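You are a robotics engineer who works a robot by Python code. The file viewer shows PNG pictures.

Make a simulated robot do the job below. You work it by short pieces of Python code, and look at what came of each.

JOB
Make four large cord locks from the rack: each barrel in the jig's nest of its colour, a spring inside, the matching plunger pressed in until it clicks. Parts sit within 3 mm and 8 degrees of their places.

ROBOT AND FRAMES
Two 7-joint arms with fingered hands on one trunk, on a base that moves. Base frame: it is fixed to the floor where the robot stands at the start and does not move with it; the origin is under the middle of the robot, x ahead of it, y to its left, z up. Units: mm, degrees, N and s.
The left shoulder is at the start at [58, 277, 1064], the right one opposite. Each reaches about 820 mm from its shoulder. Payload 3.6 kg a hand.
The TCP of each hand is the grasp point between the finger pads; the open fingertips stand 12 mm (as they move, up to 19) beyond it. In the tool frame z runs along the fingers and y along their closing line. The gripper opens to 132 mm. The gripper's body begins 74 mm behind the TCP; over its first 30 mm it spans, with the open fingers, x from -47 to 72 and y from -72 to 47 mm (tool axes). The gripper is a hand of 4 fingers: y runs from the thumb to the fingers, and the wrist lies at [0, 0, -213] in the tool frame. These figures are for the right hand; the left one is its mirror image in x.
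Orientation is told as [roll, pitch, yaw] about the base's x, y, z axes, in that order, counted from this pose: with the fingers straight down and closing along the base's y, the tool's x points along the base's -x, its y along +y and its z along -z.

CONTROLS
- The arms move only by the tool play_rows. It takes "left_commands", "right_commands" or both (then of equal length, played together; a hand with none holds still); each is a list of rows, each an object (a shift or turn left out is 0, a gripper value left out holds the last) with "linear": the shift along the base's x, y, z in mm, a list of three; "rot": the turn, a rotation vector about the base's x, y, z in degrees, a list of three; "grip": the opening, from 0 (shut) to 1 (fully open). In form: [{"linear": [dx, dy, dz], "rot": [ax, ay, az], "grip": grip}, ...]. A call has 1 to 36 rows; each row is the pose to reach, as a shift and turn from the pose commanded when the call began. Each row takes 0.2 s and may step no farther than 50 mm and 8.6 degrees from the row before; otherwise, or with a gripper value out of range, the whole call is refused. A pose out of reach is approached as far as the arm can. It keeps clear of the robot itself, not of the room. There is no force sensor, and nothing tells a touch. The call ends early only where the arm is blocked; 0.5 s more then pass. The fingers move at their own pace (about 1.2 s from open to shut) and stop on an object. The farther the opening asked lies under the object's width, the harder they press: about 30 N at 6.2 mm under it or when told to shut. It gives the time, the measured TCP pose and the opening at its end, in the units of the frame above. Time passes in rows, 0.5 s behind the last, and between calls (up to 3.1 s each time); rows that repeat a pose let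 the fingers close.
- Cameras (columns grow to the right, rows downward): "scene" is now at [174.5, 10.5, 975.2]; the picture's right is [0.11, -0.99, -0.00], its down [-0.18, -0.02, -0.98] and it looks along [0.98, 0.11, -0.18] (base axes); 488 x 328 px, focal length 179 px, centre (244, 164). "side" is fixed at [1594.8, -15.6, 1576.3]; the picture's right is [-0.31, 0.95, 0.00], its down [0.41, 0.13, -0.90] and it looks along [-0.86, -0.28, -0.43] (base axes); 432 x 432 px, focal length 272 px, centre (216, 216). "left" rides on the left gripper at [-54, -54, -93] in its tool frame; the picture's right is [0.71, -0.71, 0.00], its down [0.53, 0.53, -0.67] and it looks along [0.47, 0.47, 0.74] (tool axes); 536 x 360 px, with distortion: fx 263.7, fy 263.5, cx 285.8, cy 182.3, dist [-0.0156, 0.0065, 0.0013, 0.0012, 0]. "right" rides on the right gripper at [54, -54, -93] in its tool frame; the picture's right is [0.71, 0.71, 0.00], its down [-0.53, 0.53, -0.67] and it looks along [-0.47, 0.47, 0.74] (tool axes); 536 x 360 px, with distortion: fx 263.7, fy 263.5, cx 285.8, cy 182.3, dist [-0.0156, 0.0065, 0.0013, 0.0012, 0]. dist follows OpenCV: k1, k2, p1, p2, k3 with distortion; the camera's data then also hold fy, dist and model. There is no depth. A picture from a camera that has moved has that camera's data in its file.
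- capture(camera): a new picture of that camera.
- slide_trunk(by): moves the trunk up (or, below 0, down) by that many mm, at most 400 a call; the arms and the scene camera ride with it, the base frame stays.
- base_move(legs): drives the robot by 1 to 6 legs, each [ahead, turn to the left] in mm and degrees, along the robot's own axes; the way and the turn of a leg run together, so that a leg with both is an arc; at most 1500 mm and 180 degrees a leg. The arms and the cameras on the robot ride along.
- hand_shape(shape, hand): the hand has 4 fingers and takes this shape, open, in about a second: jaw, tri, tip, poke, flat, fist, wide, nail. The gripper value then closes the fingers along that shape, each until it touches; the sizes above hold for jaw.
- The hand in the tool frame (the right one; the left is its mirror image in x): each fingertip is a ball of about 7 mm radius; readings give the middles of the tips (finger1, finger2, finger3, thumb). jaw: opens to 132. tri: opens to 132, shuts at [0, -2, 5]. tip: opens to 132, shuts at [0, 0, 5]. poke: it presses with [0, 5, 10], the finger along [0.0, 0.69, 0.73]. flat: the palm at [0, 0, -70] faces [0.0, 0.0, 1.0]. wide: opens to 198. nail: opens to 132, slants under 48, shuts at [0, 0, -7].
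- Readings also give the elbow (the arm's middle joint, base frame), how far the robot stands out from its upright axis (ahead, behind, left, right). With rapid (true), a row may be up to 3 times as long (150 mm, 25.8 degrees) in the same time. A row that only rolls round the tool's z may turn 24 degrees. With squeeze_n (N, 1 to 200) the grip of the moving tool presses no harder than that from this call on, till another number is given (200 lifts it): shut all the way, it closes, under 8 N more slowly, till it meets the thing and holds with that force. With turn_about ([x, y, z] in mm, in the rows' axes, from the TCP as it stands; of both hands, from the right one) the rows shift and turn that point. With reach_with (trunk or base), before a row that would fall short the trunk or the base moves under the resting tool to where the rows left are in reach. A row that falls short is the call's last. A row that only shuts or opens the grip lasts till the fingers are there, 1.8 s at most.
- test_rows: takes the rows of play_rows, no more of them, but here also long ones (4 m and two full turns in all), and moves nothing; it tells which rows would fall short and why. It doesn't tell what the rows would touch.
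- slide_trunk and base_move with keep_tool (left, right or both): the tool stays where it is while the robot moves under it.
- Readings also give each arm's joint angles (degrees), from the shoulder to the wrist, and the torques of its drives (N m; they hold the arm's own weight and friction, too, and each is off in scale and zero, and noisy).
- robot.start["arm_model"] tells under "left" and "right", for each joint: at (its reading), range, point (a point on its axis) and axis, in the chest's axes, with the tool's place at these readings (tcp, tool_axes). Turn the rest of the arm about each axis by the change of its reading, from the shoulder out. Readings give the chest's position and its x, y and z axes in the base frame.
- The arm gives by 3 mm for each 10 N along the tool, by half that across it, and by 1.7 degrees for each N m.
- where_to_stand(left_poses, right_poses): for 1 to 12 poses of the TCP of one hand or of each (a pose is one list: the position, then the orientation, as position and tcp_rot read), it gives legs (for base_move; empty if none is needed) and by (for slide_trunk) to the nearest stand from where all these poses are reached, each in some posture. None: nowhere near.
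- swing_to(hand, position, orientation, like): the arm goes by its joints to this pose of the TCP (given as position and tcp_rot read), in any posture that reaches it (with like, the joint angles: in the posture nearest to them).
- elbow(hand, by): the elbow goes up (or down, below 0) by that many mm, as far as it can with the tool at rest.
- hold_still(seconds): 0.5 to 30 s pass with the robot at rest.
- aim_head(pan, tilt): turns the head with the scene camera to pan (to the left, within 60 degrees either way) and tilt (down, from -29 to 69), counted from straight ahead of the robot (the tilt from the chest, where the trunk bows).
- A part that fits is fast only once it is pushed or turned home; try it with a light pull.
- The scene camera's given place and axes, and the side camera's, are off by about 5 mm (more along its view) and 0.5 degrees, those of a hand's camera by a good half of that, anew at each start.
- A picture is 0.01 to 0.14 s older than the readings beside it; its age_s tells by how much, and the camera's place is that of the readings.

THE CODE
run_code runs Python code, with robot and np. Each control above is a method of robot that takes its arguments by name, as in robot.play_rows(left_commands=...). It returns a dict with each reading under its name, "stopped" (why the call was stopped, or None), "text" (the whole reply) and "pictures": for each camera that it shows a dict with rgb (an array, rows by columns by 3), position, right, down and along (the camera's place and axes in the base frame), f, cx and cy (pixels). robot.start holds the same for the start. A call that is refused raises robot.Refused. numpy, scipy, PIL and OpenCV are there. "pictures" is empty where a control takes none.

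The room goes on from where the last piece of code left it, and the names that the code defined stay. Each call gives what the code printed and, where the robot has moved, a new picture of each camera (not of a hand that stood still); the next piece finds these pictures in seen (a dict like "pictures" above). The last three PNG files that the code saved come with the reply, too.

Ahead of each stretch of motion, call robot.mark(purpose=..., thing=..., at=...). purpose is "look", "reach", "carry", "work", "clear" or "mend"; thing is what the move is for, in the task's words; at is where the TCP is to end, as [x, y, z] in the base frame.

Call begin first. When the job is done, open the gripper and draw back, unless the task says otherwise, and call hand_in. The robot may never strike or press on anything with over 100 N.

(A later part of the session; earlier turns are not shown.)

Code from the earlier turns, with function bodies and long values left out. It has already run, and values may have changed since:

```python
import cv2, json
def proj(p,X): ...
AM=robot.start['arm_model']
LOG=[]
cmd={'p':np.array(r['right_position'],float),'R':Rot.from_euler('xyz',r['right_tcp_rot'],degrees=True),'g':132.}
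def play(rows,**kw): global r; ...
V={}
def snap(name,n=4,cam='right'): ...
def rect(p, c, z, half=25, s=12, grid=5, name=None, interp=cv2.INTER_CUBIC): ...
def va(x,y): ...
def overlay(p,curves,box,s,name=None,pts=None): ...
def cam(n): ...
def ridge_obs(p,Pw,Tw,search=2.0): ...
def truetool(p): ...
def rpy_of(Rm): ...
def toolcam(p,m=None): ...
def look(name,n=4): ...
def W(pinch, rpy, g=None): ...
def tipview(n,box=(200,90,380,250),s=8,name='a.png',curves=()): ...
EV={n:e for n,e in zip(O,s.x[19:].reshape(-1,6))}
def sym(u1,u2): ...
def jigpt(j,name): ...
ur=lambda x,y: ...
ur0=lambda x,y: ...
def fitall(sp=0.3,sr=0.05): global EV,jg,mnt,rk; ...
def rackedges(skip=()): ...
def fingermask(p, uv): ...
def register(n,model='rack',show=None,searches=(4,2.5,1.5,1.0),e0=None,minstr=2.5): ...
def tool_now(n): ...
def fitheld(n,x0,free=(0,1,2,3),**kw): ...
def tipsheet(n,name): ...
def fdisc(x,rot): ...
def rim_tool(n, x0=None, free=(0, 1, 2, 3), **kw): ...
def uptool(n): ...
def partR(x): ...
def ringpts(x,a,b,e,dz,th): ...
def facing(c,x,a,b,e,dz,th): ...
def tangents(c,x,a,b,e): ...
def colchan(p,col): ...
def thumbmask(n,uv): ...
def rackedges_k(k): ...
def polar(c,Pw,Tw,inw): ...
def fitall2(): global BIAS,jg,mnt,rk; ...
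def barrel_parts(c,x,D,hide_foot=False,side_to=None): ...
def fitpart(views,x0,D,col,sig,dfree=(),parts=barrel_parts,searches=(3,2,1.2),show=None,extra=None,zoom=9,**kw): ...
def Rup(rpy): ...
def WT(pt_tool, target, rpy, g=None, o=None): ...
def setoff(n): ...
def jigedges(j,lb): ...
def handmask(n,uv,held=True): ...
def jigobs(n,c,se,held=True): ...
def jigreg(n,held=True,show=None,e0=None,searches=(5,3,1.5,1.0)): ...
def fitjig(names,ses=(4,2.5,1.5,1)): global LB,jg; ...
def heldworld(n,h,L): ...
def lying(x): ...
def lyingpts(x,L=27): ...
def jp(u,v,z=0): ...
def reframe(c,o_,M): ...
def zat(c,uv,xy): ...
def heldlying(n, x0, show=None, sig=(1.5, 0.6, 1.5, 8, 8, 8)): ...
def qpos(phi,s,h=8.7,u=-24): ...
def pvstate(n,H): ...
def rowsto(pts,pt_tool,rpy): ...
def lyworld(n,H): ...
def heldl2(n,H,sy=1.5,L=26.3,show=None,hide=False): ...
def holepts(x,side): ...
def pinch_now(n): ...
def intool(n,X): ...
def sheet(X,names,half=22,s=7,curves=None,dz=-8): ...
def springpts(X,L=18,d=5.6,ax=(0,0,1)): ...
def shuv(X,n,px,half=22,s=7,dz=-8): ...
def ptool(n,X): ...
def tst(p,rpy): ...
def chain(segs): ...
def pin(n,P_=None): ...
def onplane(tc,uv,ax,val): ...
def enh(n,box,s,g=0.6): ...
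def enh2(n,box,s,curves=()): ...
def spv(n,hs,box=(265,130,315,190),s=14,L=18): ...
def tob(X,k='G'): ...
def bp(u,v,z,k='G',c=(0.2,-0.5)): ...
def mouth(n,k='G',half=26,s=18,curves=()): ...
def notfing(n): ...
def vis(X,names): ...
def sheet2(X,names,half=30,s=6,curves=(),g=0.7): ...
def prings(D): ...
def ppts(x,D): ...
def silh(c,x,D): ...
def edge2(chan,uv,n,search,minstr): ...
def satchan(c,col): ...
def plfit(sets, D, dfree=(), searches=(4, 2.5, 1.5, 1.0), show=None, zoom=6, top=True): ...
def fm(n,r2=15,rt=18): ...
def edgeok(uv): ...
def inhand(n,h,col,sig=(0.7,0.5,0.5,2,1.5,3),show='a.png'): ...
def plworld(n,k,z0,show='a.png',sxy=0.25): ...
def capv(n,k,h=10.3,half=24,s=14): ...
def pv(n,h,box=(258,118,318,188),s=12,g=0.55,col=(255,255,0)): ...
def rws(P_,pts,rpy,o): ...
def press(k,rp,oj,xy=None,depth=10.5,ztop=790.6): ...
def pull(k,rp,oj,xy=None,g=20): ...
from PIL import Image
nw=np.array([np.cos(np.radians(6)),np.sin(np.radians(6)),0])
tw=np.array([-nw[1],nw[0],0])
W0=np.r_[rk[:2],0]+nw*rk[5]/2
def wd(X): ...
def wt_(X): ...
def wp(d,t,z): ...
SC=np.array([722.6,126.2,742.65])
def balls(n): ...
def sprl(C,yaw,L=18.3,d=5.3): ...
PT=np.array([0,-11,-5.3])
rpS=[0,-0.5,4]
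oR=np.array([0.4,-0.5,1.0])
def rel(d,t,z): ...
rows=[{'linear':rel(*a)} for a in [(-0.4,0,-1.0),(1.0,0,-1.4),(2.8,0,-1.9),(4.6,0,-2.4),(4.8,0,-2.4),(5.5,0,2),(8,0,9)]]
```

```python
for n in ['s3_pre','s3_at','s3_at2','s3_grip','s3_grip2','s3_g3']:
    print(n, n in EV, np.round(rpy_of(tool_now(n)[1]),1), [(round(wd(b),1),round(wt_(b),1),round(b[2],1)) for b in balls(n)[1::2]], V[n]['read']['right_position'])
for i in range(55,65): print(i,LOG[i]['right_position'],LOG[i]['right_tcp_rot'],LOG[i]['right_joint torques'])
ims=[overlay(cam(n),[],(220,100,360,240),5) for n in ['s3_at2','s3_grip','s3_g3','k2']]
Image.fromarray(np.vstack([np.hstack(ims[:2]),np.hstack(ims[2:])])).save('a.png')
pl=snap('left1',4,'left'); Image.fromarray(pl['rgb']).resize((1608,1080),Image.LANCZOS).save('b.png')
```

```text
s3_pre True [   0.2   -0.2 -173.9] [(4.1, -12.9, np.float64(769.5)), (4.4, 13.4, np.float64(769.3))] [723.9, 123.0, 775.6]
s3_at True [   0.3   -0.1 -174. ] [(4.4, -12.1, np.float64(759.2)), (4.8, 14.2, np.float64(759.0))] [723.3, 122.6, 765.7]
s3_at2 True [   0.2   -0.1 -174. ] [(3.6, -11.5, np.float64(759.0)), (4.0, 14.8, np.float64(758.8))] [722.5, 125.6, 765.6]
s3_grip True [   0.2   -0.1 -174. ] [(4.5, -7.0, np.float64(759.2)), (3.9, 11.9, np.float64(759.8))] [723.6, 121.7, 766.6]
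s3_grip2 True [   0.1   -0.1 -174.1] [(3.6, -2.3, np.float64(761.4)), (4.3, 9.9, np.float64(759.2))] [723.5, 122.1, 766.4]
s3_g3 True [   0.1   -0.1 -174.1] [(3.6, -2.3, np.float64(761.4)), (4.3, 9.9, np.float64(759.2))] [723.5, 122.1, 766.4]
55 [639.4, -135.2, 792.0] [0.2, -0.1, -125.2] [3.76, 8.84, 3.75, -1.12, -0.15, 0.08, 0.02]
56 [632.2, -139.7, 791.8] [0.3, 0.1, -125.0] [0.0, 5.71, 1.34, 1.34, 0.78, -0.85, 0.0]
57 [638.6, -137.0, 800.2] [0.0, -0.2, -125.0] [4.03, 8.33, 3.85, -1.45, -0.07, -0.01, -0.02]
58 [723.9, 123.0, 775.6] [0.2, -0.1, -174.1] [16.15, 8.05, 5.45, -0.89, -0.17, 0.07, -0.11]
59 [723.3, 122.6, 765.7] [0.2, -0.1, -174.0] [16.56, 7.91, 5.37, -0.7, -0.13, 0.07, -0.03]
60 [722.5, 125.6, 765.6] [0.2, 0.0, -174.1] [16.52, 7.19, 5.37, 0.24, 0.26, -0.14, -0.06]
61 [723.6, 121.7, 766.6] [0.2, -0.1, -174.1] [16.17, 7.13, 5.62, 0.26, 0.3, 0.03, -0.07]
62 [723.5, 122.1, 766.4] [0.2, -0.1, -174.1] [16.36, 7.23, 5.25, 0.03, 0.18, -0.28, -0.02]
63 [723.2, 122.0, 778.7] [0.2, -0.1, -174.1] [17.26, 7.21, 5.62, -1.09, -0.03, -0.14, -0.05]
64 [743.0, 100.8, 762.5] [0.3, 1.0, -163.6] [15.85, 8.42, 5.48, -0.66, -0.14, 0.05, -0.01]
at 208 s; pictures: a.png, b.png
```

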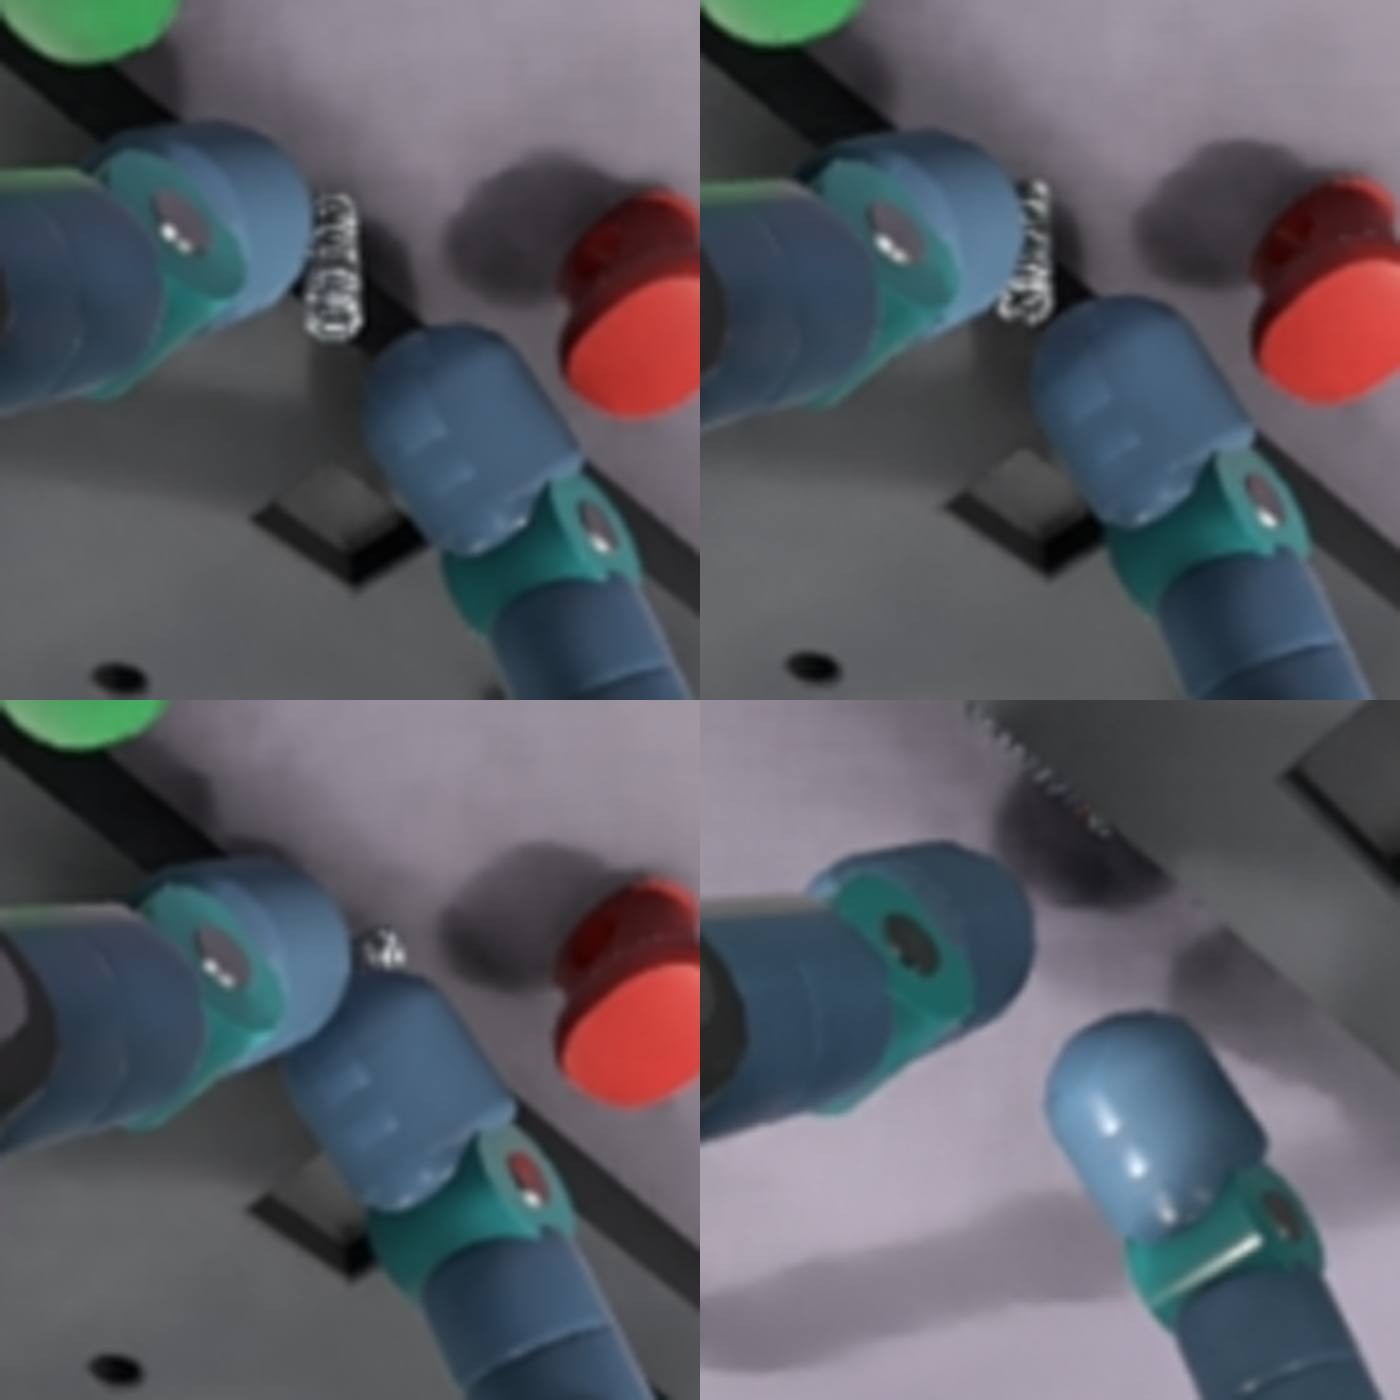

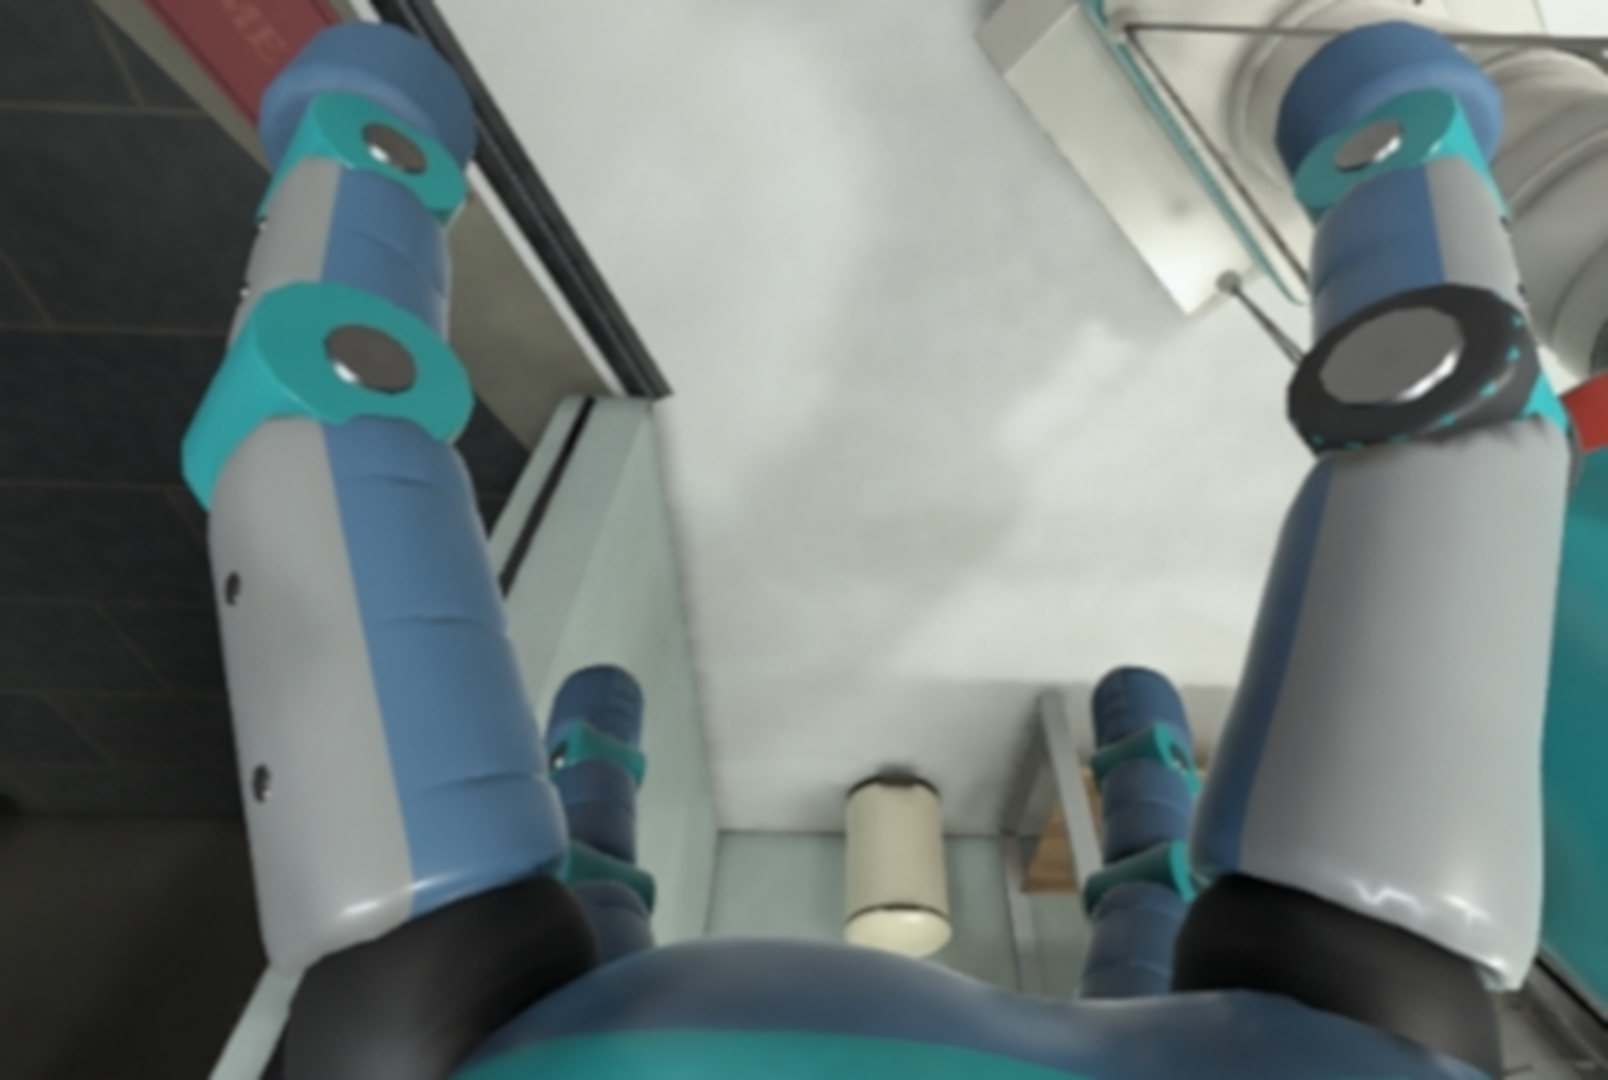

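```python
PT=np.array([0,-10.6,-5.3]); oR=np.array([-0.7,0,-0.5])
robot.mark(purpose='mend',thing='spring',at=[731,137,755])
rows=rws(PT,[wp(12,3.8,759.5),wp(8.0,3.8,756),wp(7.3,3.8,752.5),wp(7.2,3.8,750.5),wp(7.2,3.8,749.7)],rpS,oR)
play(rows)
look('k3'); register('k3'); setoff('k3')
for b in balls('k3'): print(np.round(b,1),round(wd(b),1),round(wt_(b),1))
tipview('k3',(230,80,350,200),9,name='a.png',curves=[(sprl(SC,96),(255,255,0))])
```

```text
103 t 209.4 cmd [724.4 137.1 754.5] [-0.  -0.5  4. ] got [726.3, 137.5, 757.0] [0.0, -0.6, 4.0] w 8.6 tips [[94.5, 0.1, -8.1], [0.6, 11.0, 4.5], [-95.7, 0.2, -8.8], [-1.0, -9.9, 4.9]] q [65.2, 68.6, -68.6, 81.2, 87.8, -77.4, -14.5] tq [15.78, 5.85, 4.36, 0.08, 0.23, -0.07, 0.0]
k3 true tcp [726.47, 137.06, 755.68] [0.16, -0.44, 4.13] off [-2.12, 0.02, -1.18] [-0.16, -0.07, -0.13]
reg k3 [0.26, 0.69, -0.02, -0.09, -0.04, -0.1] n 78 med 0.11 sd [0.14, 0.12, 0.16]
off [-2.38, -0.68, -1.16]
[632.4 131.  763. ] -85.2 18.1
[725.4 148.7 751.2] 9.1 25.9
[822.1 144.8 765.2] 104.8 11.9
[728.5 128.  750.7] 10.0 5.0
at 209 s; pictures: scene, right, side, a.png
```

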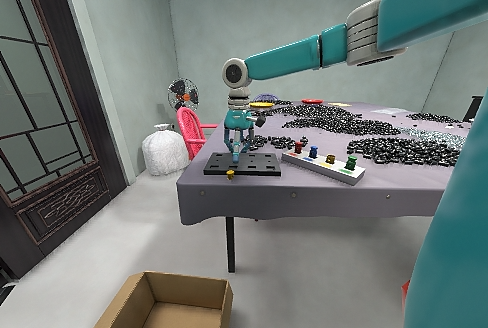

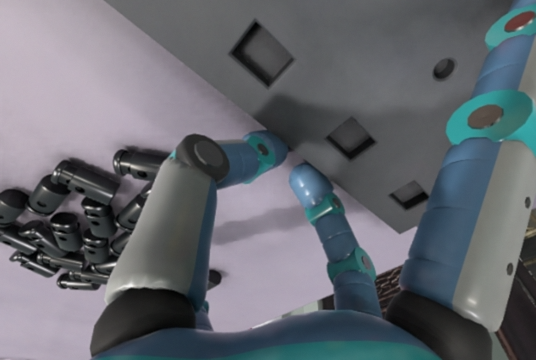

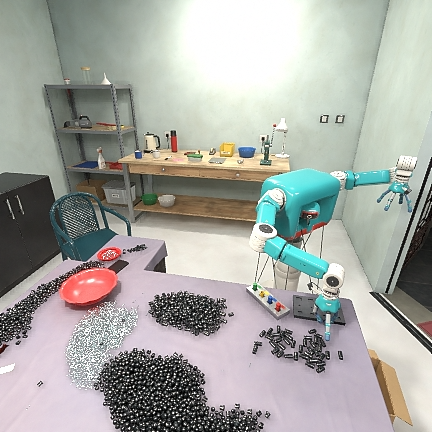

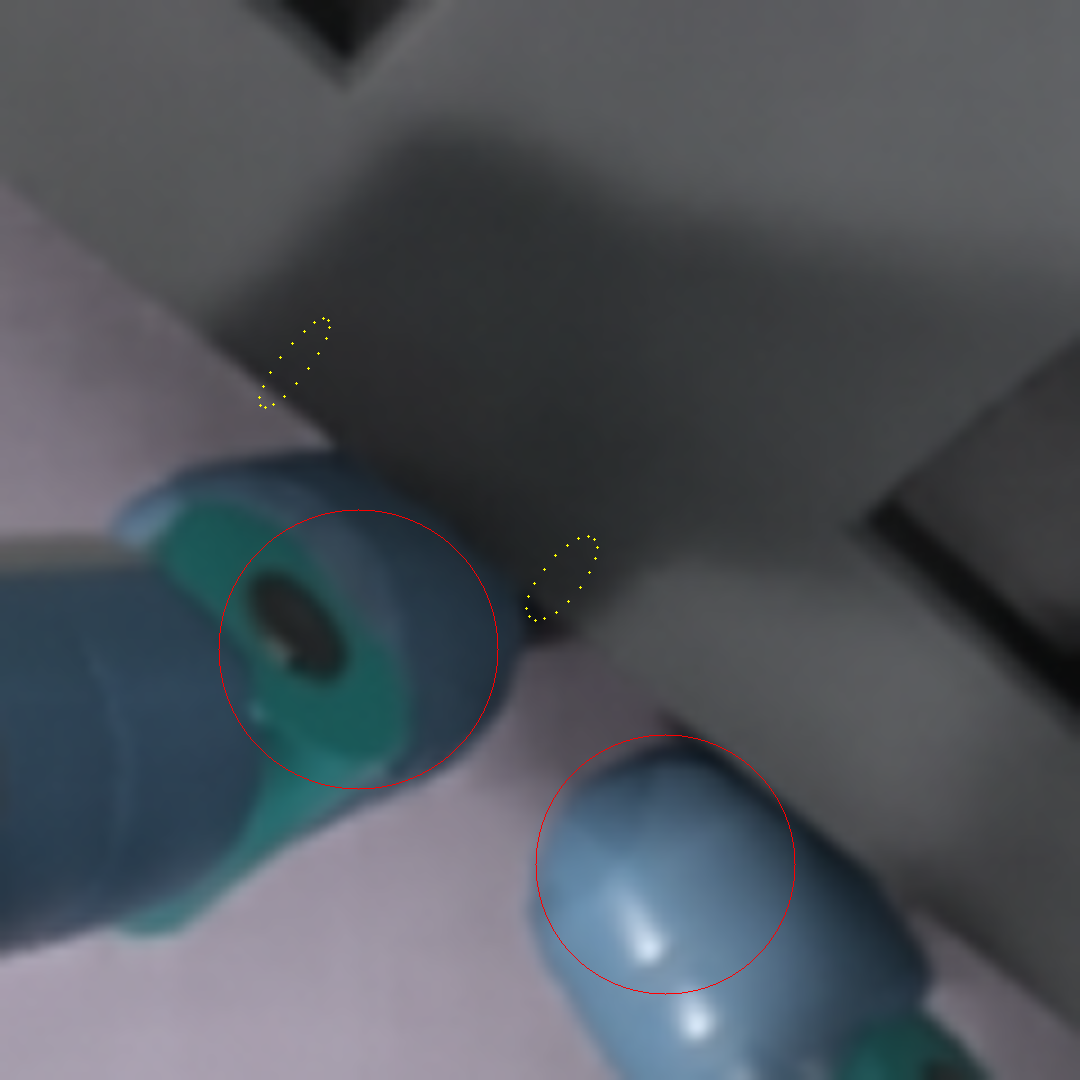

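```python
rpS=[11.5,0,96]; PT=np.array([0,-32,-5.3]); oR=np.array([0,0,0.3])
w3=WT(PT,wp(8,3.8,759),rpS,50,o=oR)
print(w3, tst(w3[0],rpS))
print(AM['right']['range'])
```

```text
(array([696.5, 123.4, 770.9]), [11.5, 0, 96], 50) every row is in reach
right fingertips at the last pose, as now bent (base frame): [[708.0, 29.0, 779.0], [685.0, 122.0, 769.0], [689.0, 218.0, 780.0], [705.0, 124.0, 764.0]]
[[-66.0, 170.0], [-23.0, 147.0], [-147.0, 147.0], [2.0, 144.0], [-164.0, 164.0], [-115.0, 115.0], [-172.0, 172.0]]
at 209 s; pictures: scene, side
```

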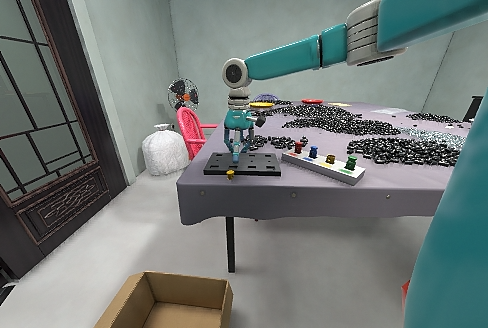

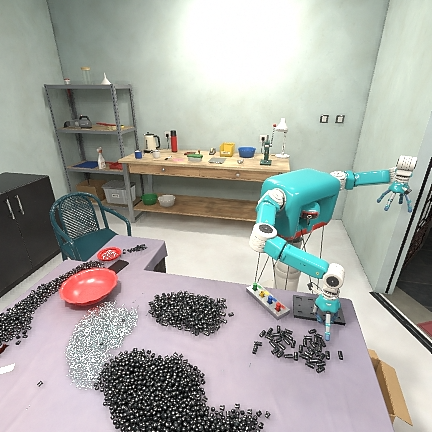

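```python
robot.mark(purpose='mend',thing='spring',at=[696,123,765])
p0=cmd['p'].copy()
rows=chain([([(p0+rel(2.5,0,4),[0,-0.5,4],None),(p0+rel(2,-1,16),[0,-0.5,6],8),([708,128,778],[5,0,50],30),w3],8,7.5)])
print(len(rows)); play(rows,squeeze_n=10)
```

```text
18
104 t 213.5 cmd [696.5 123.4 770.9] [11.5 -0.  96. ] got [694.3, 124.3, 771.7] [11.2, 0.1, 96.2] w 50.9 tips [[94.5, 0.1, -8.1], [0.0, 32.6, 5.0], [-95.7, 0.2, -8.8], [0.1, -31.1, 5.5]] q [63.1, 69.3, -63.8, 80.3, 98.0, -84.3, -110.3] tq [16.33, 8.69, 5.52, 0.03, -0.02, -0.02, 0.02]
at 213 s; pictures: scene, right, side
```

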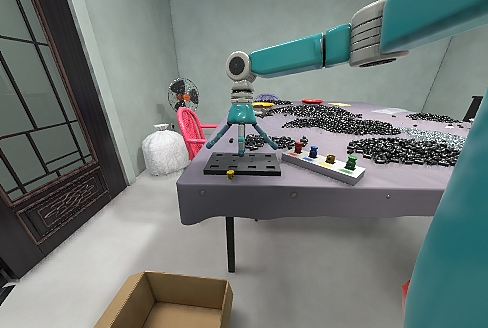

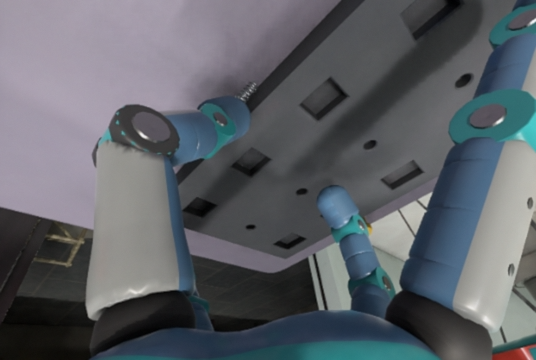

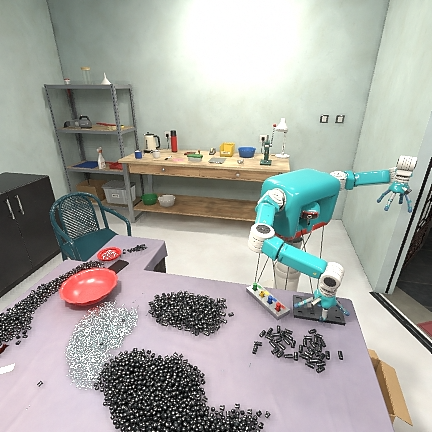

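```python
look('k4'); register('k4',show='b.png'); setoff('k4')
for b in balls('k4'): print(np.round(b,1),round(wd(b),1),round(wt_(b),1))
print(proj(cam('k4'),SC))
u=proj(cam('k4'),SC)[0].astype(int)
tipview('k4',(u[0]-60,max(u[1]-45,0),u[0]+60,max(u[1]-45,0)+120),9,name='a.png',curves=[(sprl(SC,96),(255,255,0))])
ps=snap('sc_r',4,'scene'); Image.fromarray(ps['rgb'][100:190,200:290]).resize((900,900),Image.LANCZOS).save('c.png')
```

```text
k4 true tcp [695.11, 123.9, 771.24] [11.26, 0.09, 96.11] off [1.39, -0.47, -0.37] [0.06, 0.25, -0.11]
reg k4 [0.01, 0.74, -0.79, -0.12, -0.0, -0.11] n 144 med 0.17 sd [0.09, 0.11, 0.11]
off [1.39, -1.22, 0.42]
[706.7  30.9 778.6] -21.9 -89.3
[662.4 121.1 771.9] -56.5 5.1
[686.4 220.  779. ] -22.2 100.9
[724.4 127.7 759. ] 5.9 5.1
[[238.6  98.7]]
at 213 s; pictures: b.png, a.png, c.png
```

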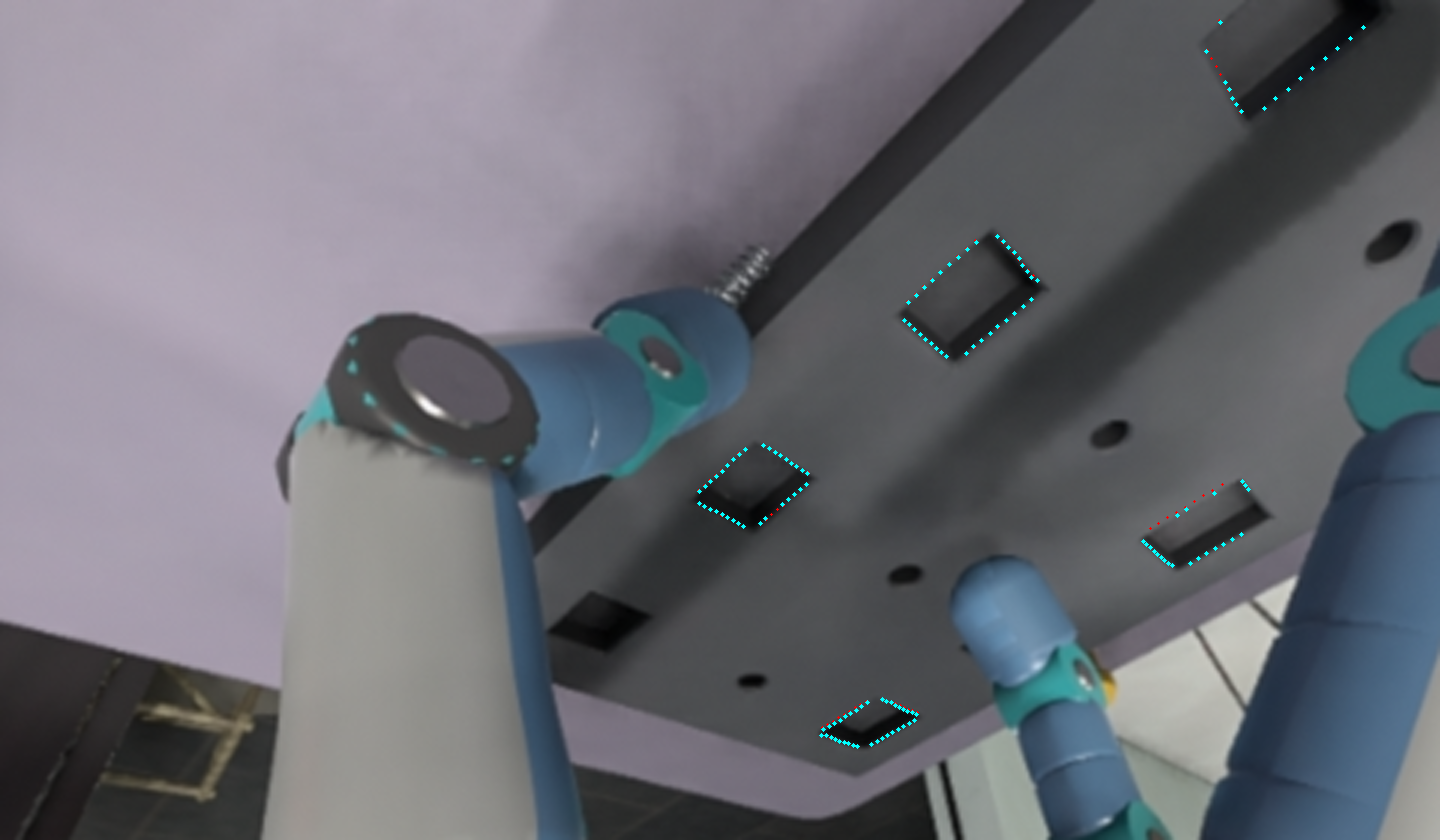

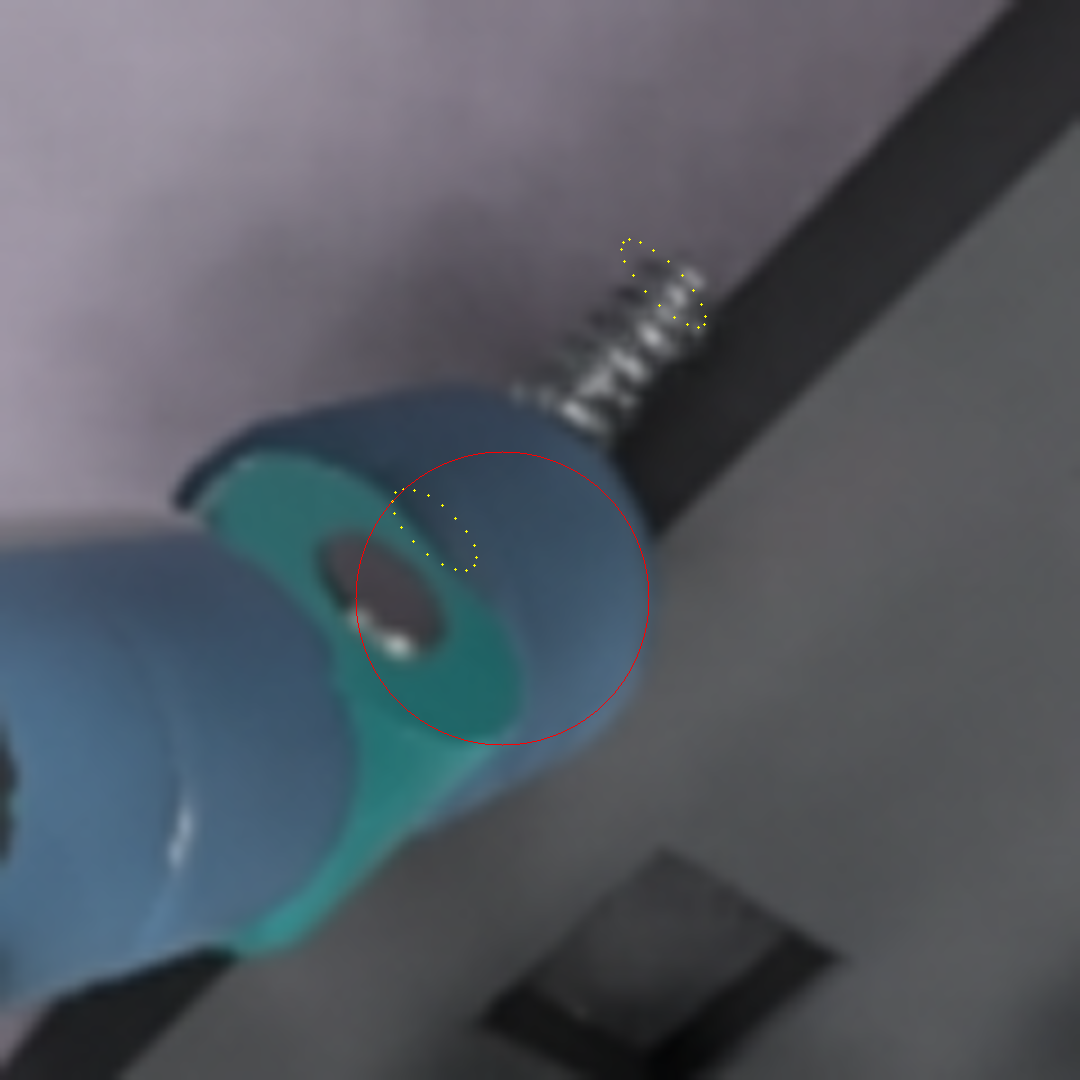

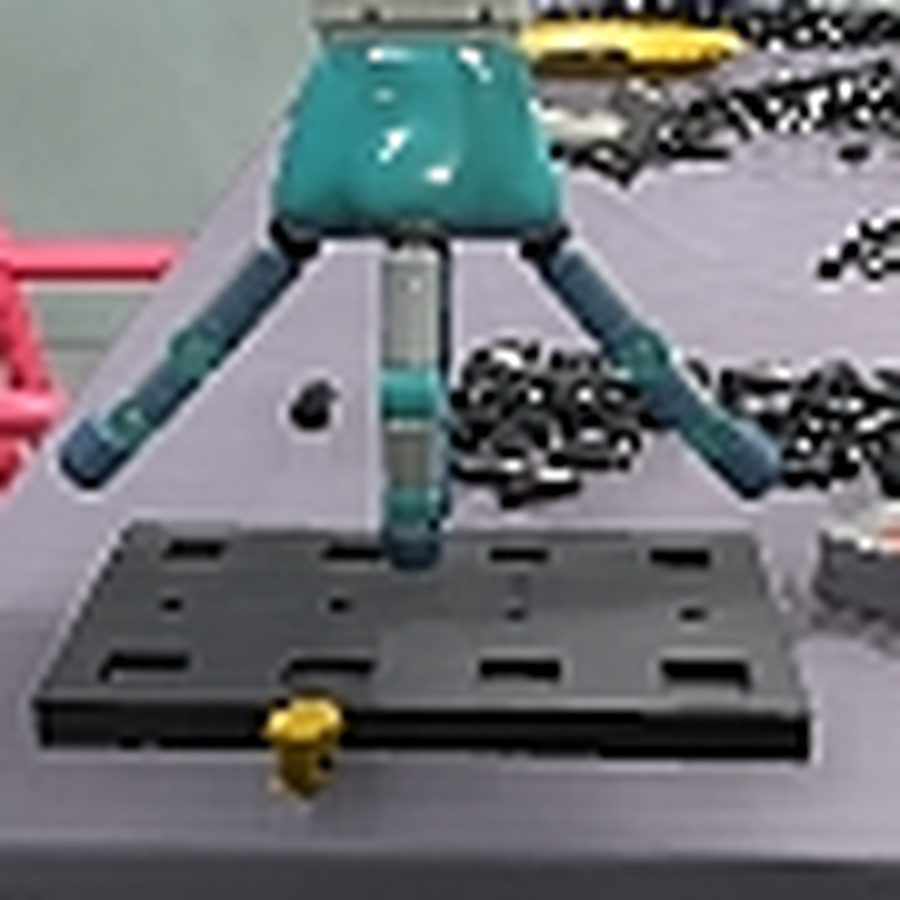

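```python
p0=cmd['p'].copy()
rows=[{'linear':rel(*a)} for a in [(0.8,-0.6,-3),(0.8,-1.0,-6.3),(0.7,-1.2,-8.2),(0.7,-1.2,-8.9)]]
play(rows)
def kv(n,C=None,yaw=96,name='a.png',half=50,s=10):
    look(n); register(n); setoff(n)
    for b in balls(n)[1::2]: print(np.round(b,1),'d',round(wd(b),1),'t',round(wt_(b),1))
    C=SC if C is None else C; u=proj(cam(n),C)[0].astype(int); x0=max(u[0]-half,0); y0=max(u[1]-half+10,0)
    tipview(n,(x0,y0,x0+2*half,y0+2*half),s,name=name,curves=[(sprl(C,yaw),(255,255,0))])
SC=wp(3.3,3.8,742.65)
kv('k5')
```

```text
105 t 214.6 cmd [697.3 122.3 762. ] [11.5 -0.  96. ] got [696.7, 122.7, 762.6] [11.3, 0.3, 95.8] w 50.9 tips [[94.5, 0.1, -8.1], [0.0, 32.6, 5.0], [-95.7, 0.2, -8.8], [0.1, -31.1, 5.5]] q [62.3, 68.7, -63.9, 79.3, 97.5, -83.5, -111.0] tq [16.69, 8.67, 5.25, 0.1, -0.04, -0.05, 0.04]
k5 true tcp [698.29, 123.65, 760.86] [11.27, 0.19, 95.9] off [-0.97, -1.35, 1.11] [0.16, 0.25, 0.1]
reg k5 [-0.62, -0.16, -0.19, -0.01, 0.06, -0.02] n 150 med 0.32 sd [0.09, 0.12, 0.11]
off [-0.34, -1.19, 1.3]
[664.9 120.1 762.1] d -54.1 t 3.8
[726.9 126.4 749.2] d 8.3 t 3.6
at 215 s; pictures: scene, right, side, a.png
```

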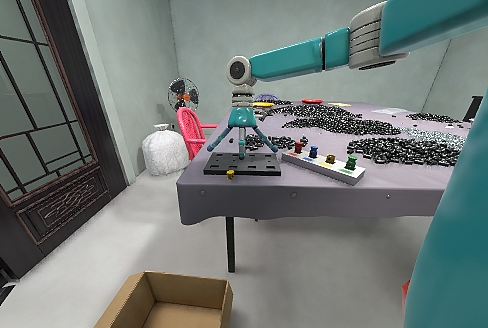

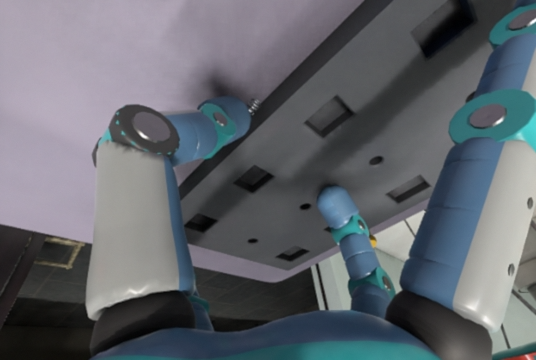

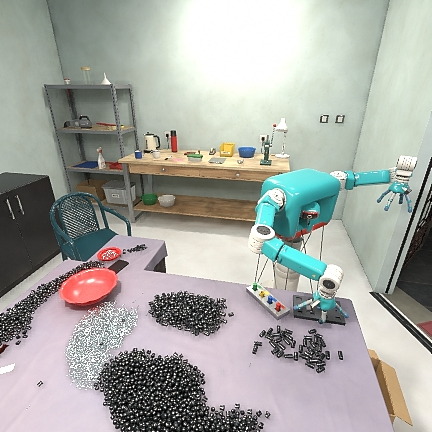

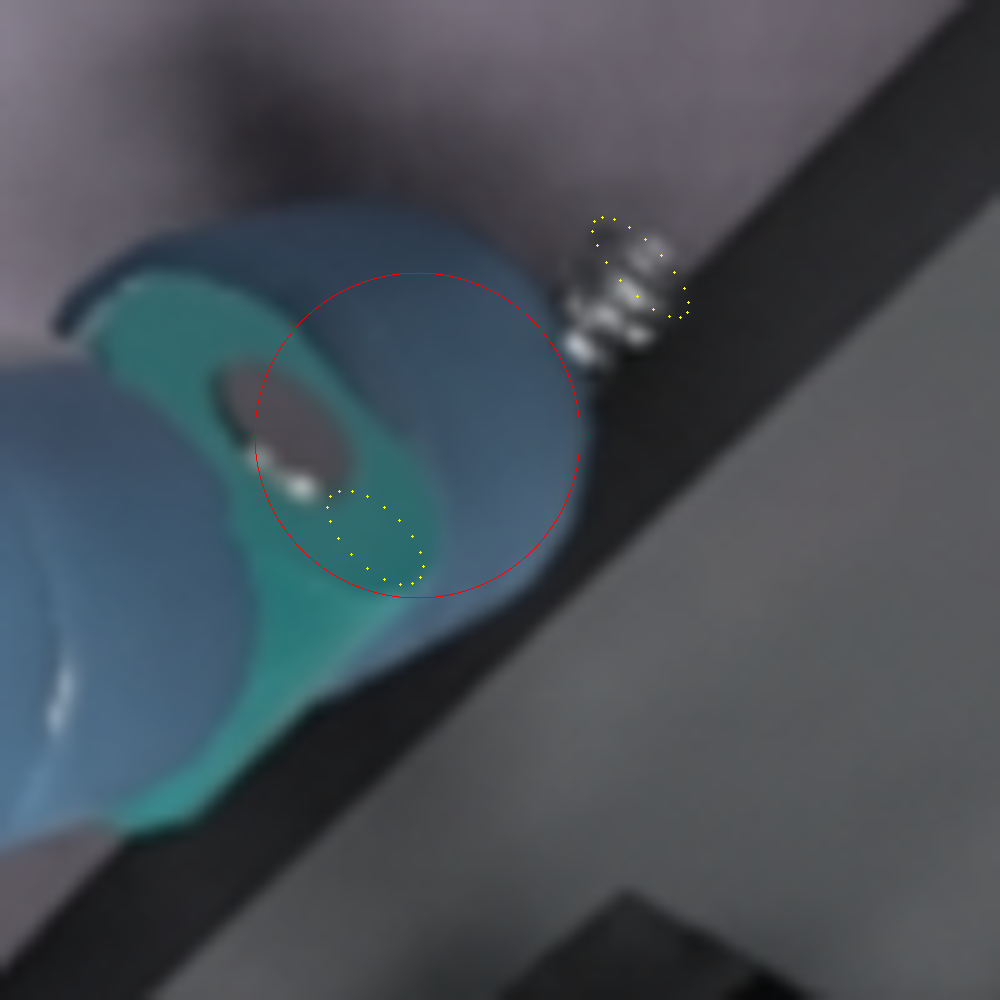

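```python
rows=[{'linear':rel(*a)} for a in [(-0.8,0,2.2),(-3.0,0,2.6),(-3.2,0,1.0),(-3.2,0,-0.6)]]
play(rows)
kv('k6')
```

```text
106 t 215.7 cmd [694.1 122.  761.4] [11.5 -0.  96. ] got [694.4, 122.0, 762.3] [11.2, 0.1, 96.0] w 51.6 tips [[94.5, 0.1, -8.1], [0.0, 32.6, 5.0], [-95.7, 0.2, -8.8], [-0.1, -31.5, 5.0]] q [62.1, 69.1, -63.8, 80.3, 97.4, -83.4, -110.4] tq [15.91, 7.45, 5.04, -0.19, 0.12, -0.2, -0.04]
k6 true tcp [694.68, 121.44, 761.62] [11.16, 0.08, 95.95] off [-0.54, 0.53, -0.25] [0.05, 0.35, 0.05]
reg k6 [0.38, 1.02, -0.66, -0.06, 0.07, -0.05] n 151 med 0.35 sd [0.09, 0.11, 0.11]
off [-0.92, -0.49, 0.41]
[662.3 119.  762.4] d -56.8 t 3.0
[724.8 125.6 750. ] d 6.1 t 3.0
at 216 s; pictures: scene, side, a.png
```

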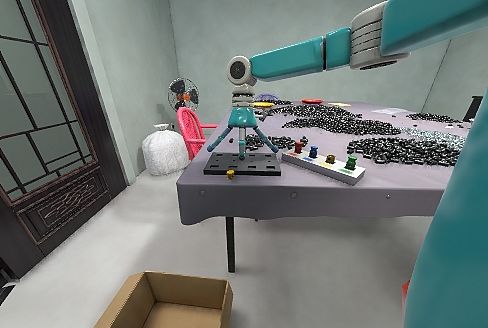

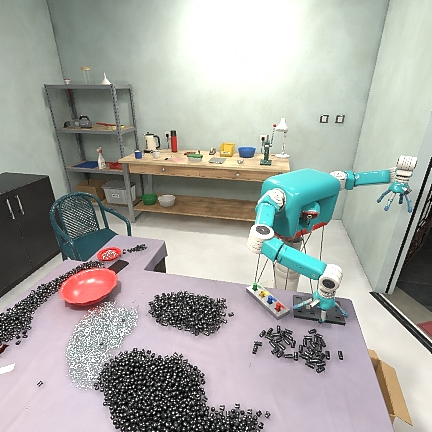

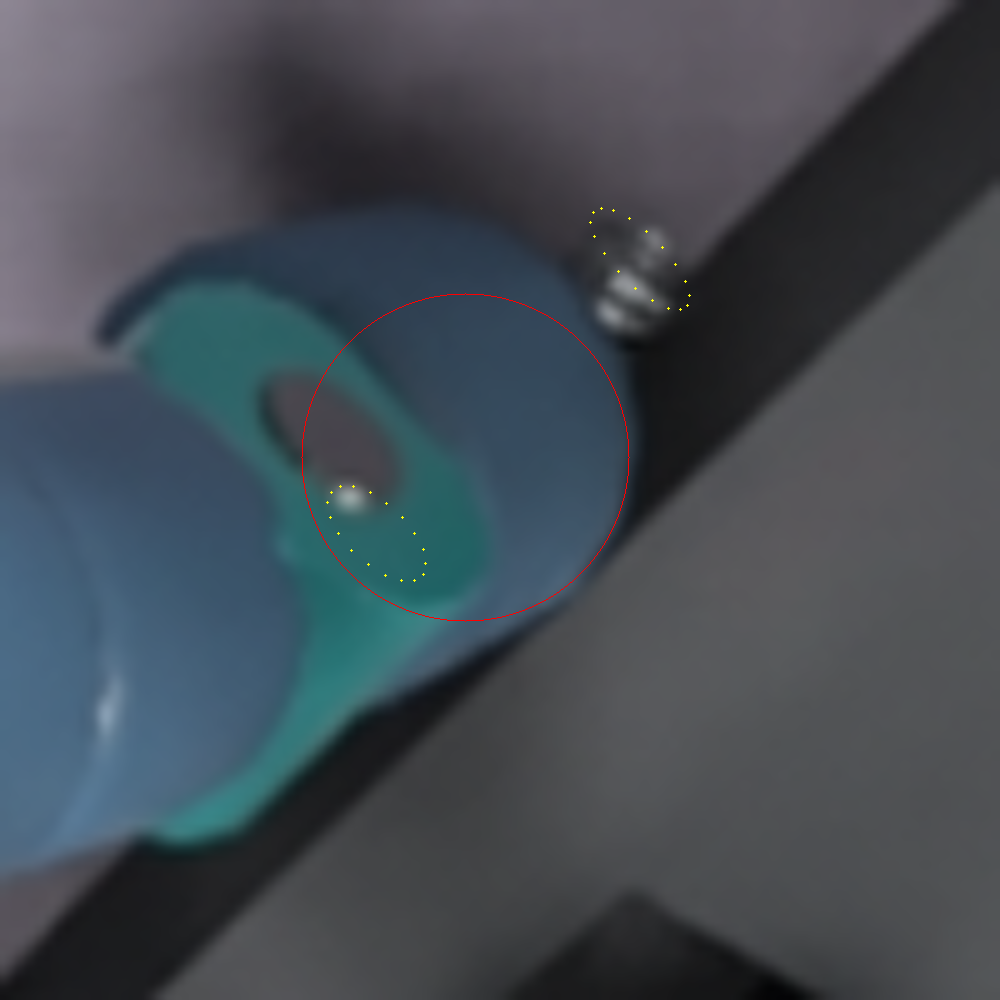

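```python
rows=[{'linear':rel(*a)} for a in [(1.6,0,-0.3),(3.2,0,-0.6),(4.8,0,-1.0),(6.0,0,-1.4)]]
play(rows)
kv('k7')
```

```text
107 t 217.0 cmd [700.1 122.6 760. ] [11.5 -0.  96. ] got [700.1, 122.8, 760.2] [11.3, 0.1, 95.9] w 51.2 tips [[94.5, 0.1, -8.1], [0.0, 32.6, 5.0], [-95.7, 0.2, -8.8], [0.3, -30.6, 4.5]] q [62.1, 68.5, -63.8, 78.5, 97.4, -83.5, -111.7] tq [15.4, 7.66, 4.85, -0.73, -0.09, -0.19, -0.05]
k7 true tcp [699.48, 122.04, 759.4] [11.34, 0.03, 95.99] off [0.62, 0.56, 0.57] [0.01, 0.16, 0.01]
reg k7 [0.92, 0.96, -0.34, -0.01, -0.03, -0.04] n 147 med 0.29 sd [0.09, 0.12, 0.1]
off [-0.3, -0.4, 0.91]
[667.6 119.6 760.6] d -51.4 t 3.0
[729.4 125.7 748.6] d 10.7 t 2.7
at 217 s; pictures: scene, right, side, a.png
```

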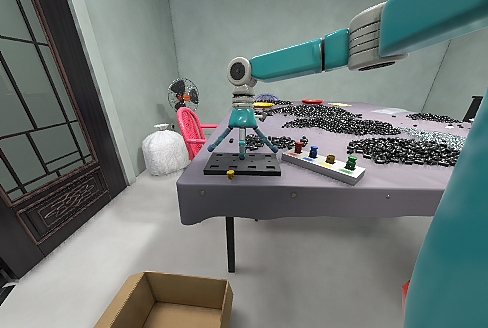

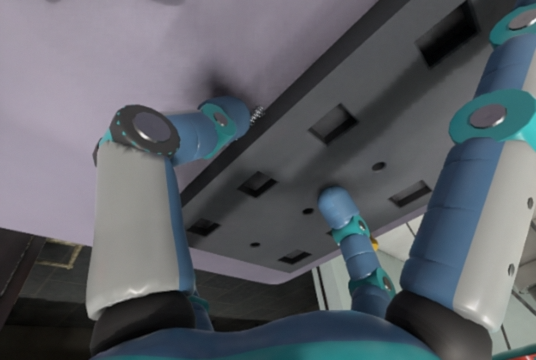

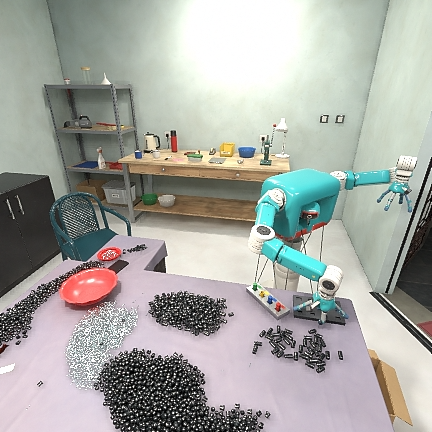

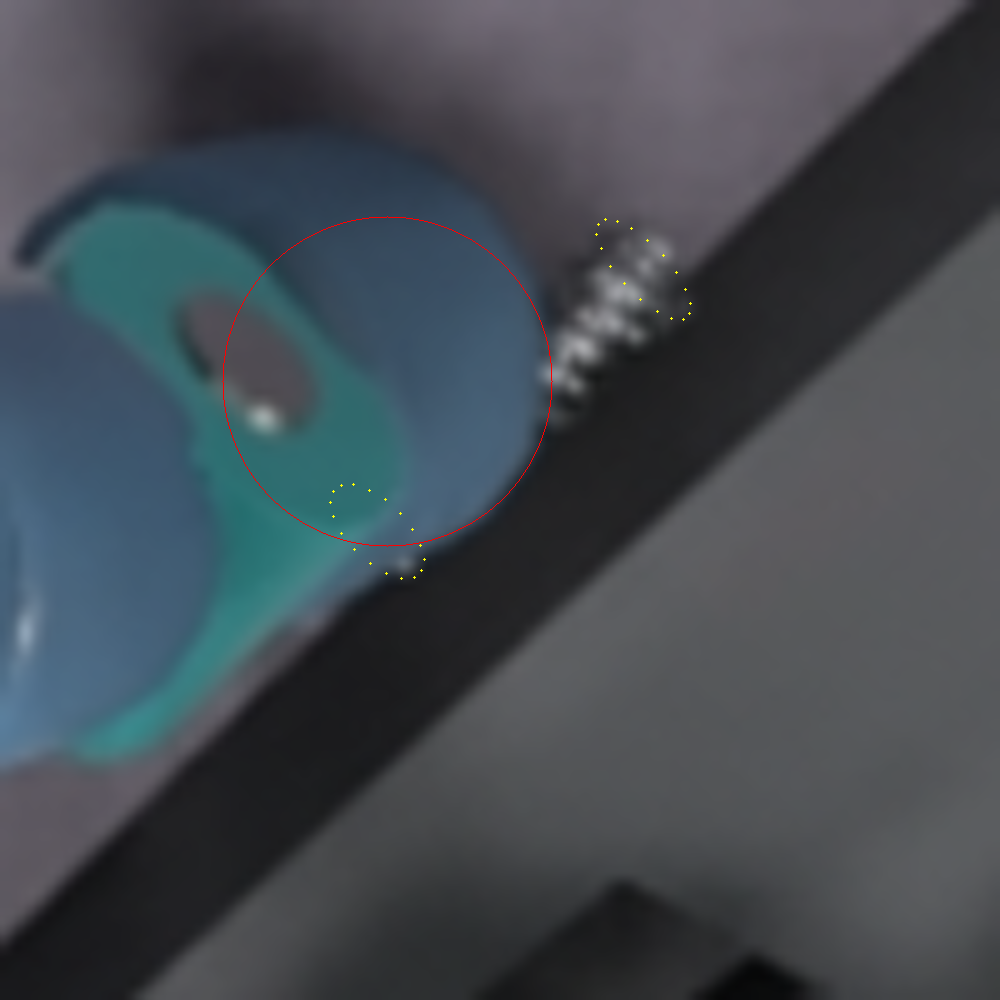

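```python
for n in ['k4','k5','k6','k7']:
    register(n,searches=(2.5,1.5,1.0,1.0))
def rectw(n,d0,t0,z,half=14,s=16,g=0.7):
    c=cam(n); N=int(2*half*s); u=(np.arange(N)+.5)/s-half
    D=d0-u[:,None]+0*u[None,:]; T=t0-u[None,:]+0*u[:,None]
    X=W0+D.ravel()[:,None]*nw+T.ravel()[:,None]*tw+[0,0,z]
    uv=proj(c,X).reshape(N,N,2).astype(np.float32)-0.5
    im=cv2.remap(((c['rgb']/255.)**g*255).astype(np.uint8),uv[...,0],uv[...,1],cv2.INTER_CUBIC)
    for gd in np.arange(np.ceil((d0-half)/2)*2,d0+half,2):
        for gt in np.arange(np.ceil((t0-half)/2)*2,t0+half,2):
            cv2.circle(im,(int((t0+half-gt)*s),int((d0+half-gd)*s)),2 if (gd%10==0 and gt%10==0) else 1,(255,255,0) if gd==0 else (0,255,255),-1)
    cv2.putText(im,n,(3,14),cv2.FONT_HERSHEY_SIMPLEX,.5,(255,255,0),1); return im
a=np.hstack([rectw(n,4,2,742.65) for n in ['s3_up','k4','k5']]); b=np.hstack([rectw(n,4,2,742.65) for n in ['k6','k7','k2']])
Image.fromarray(np.vstack([a,b])).save('a.png')
```

```text
reg k4 [0.01, 0.75, -0.79, -0.12, 0.0, -0.11] n 143 med 0.17 sd [0.09, 0.11, 0.11]
reg k5 [-0.62, -0.15, -0.19, -0.01, 0.07, -0.02] n 149 med 0.32 sd [0.09, 0.12, 0.11]
reg k6 [0.51, 0.92, -0.15, -0.14, -0.0, -0.08] n 146 med 0.31 sd [0.09, 0.11, 0.1]
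reg k7 [0.94, 1.0, -0.34, -0.03, -0.01, -0.04] n 148 med 0.28 sd [0.09, 0.12, 0.1]
at 217 s; pictures: a.png
```

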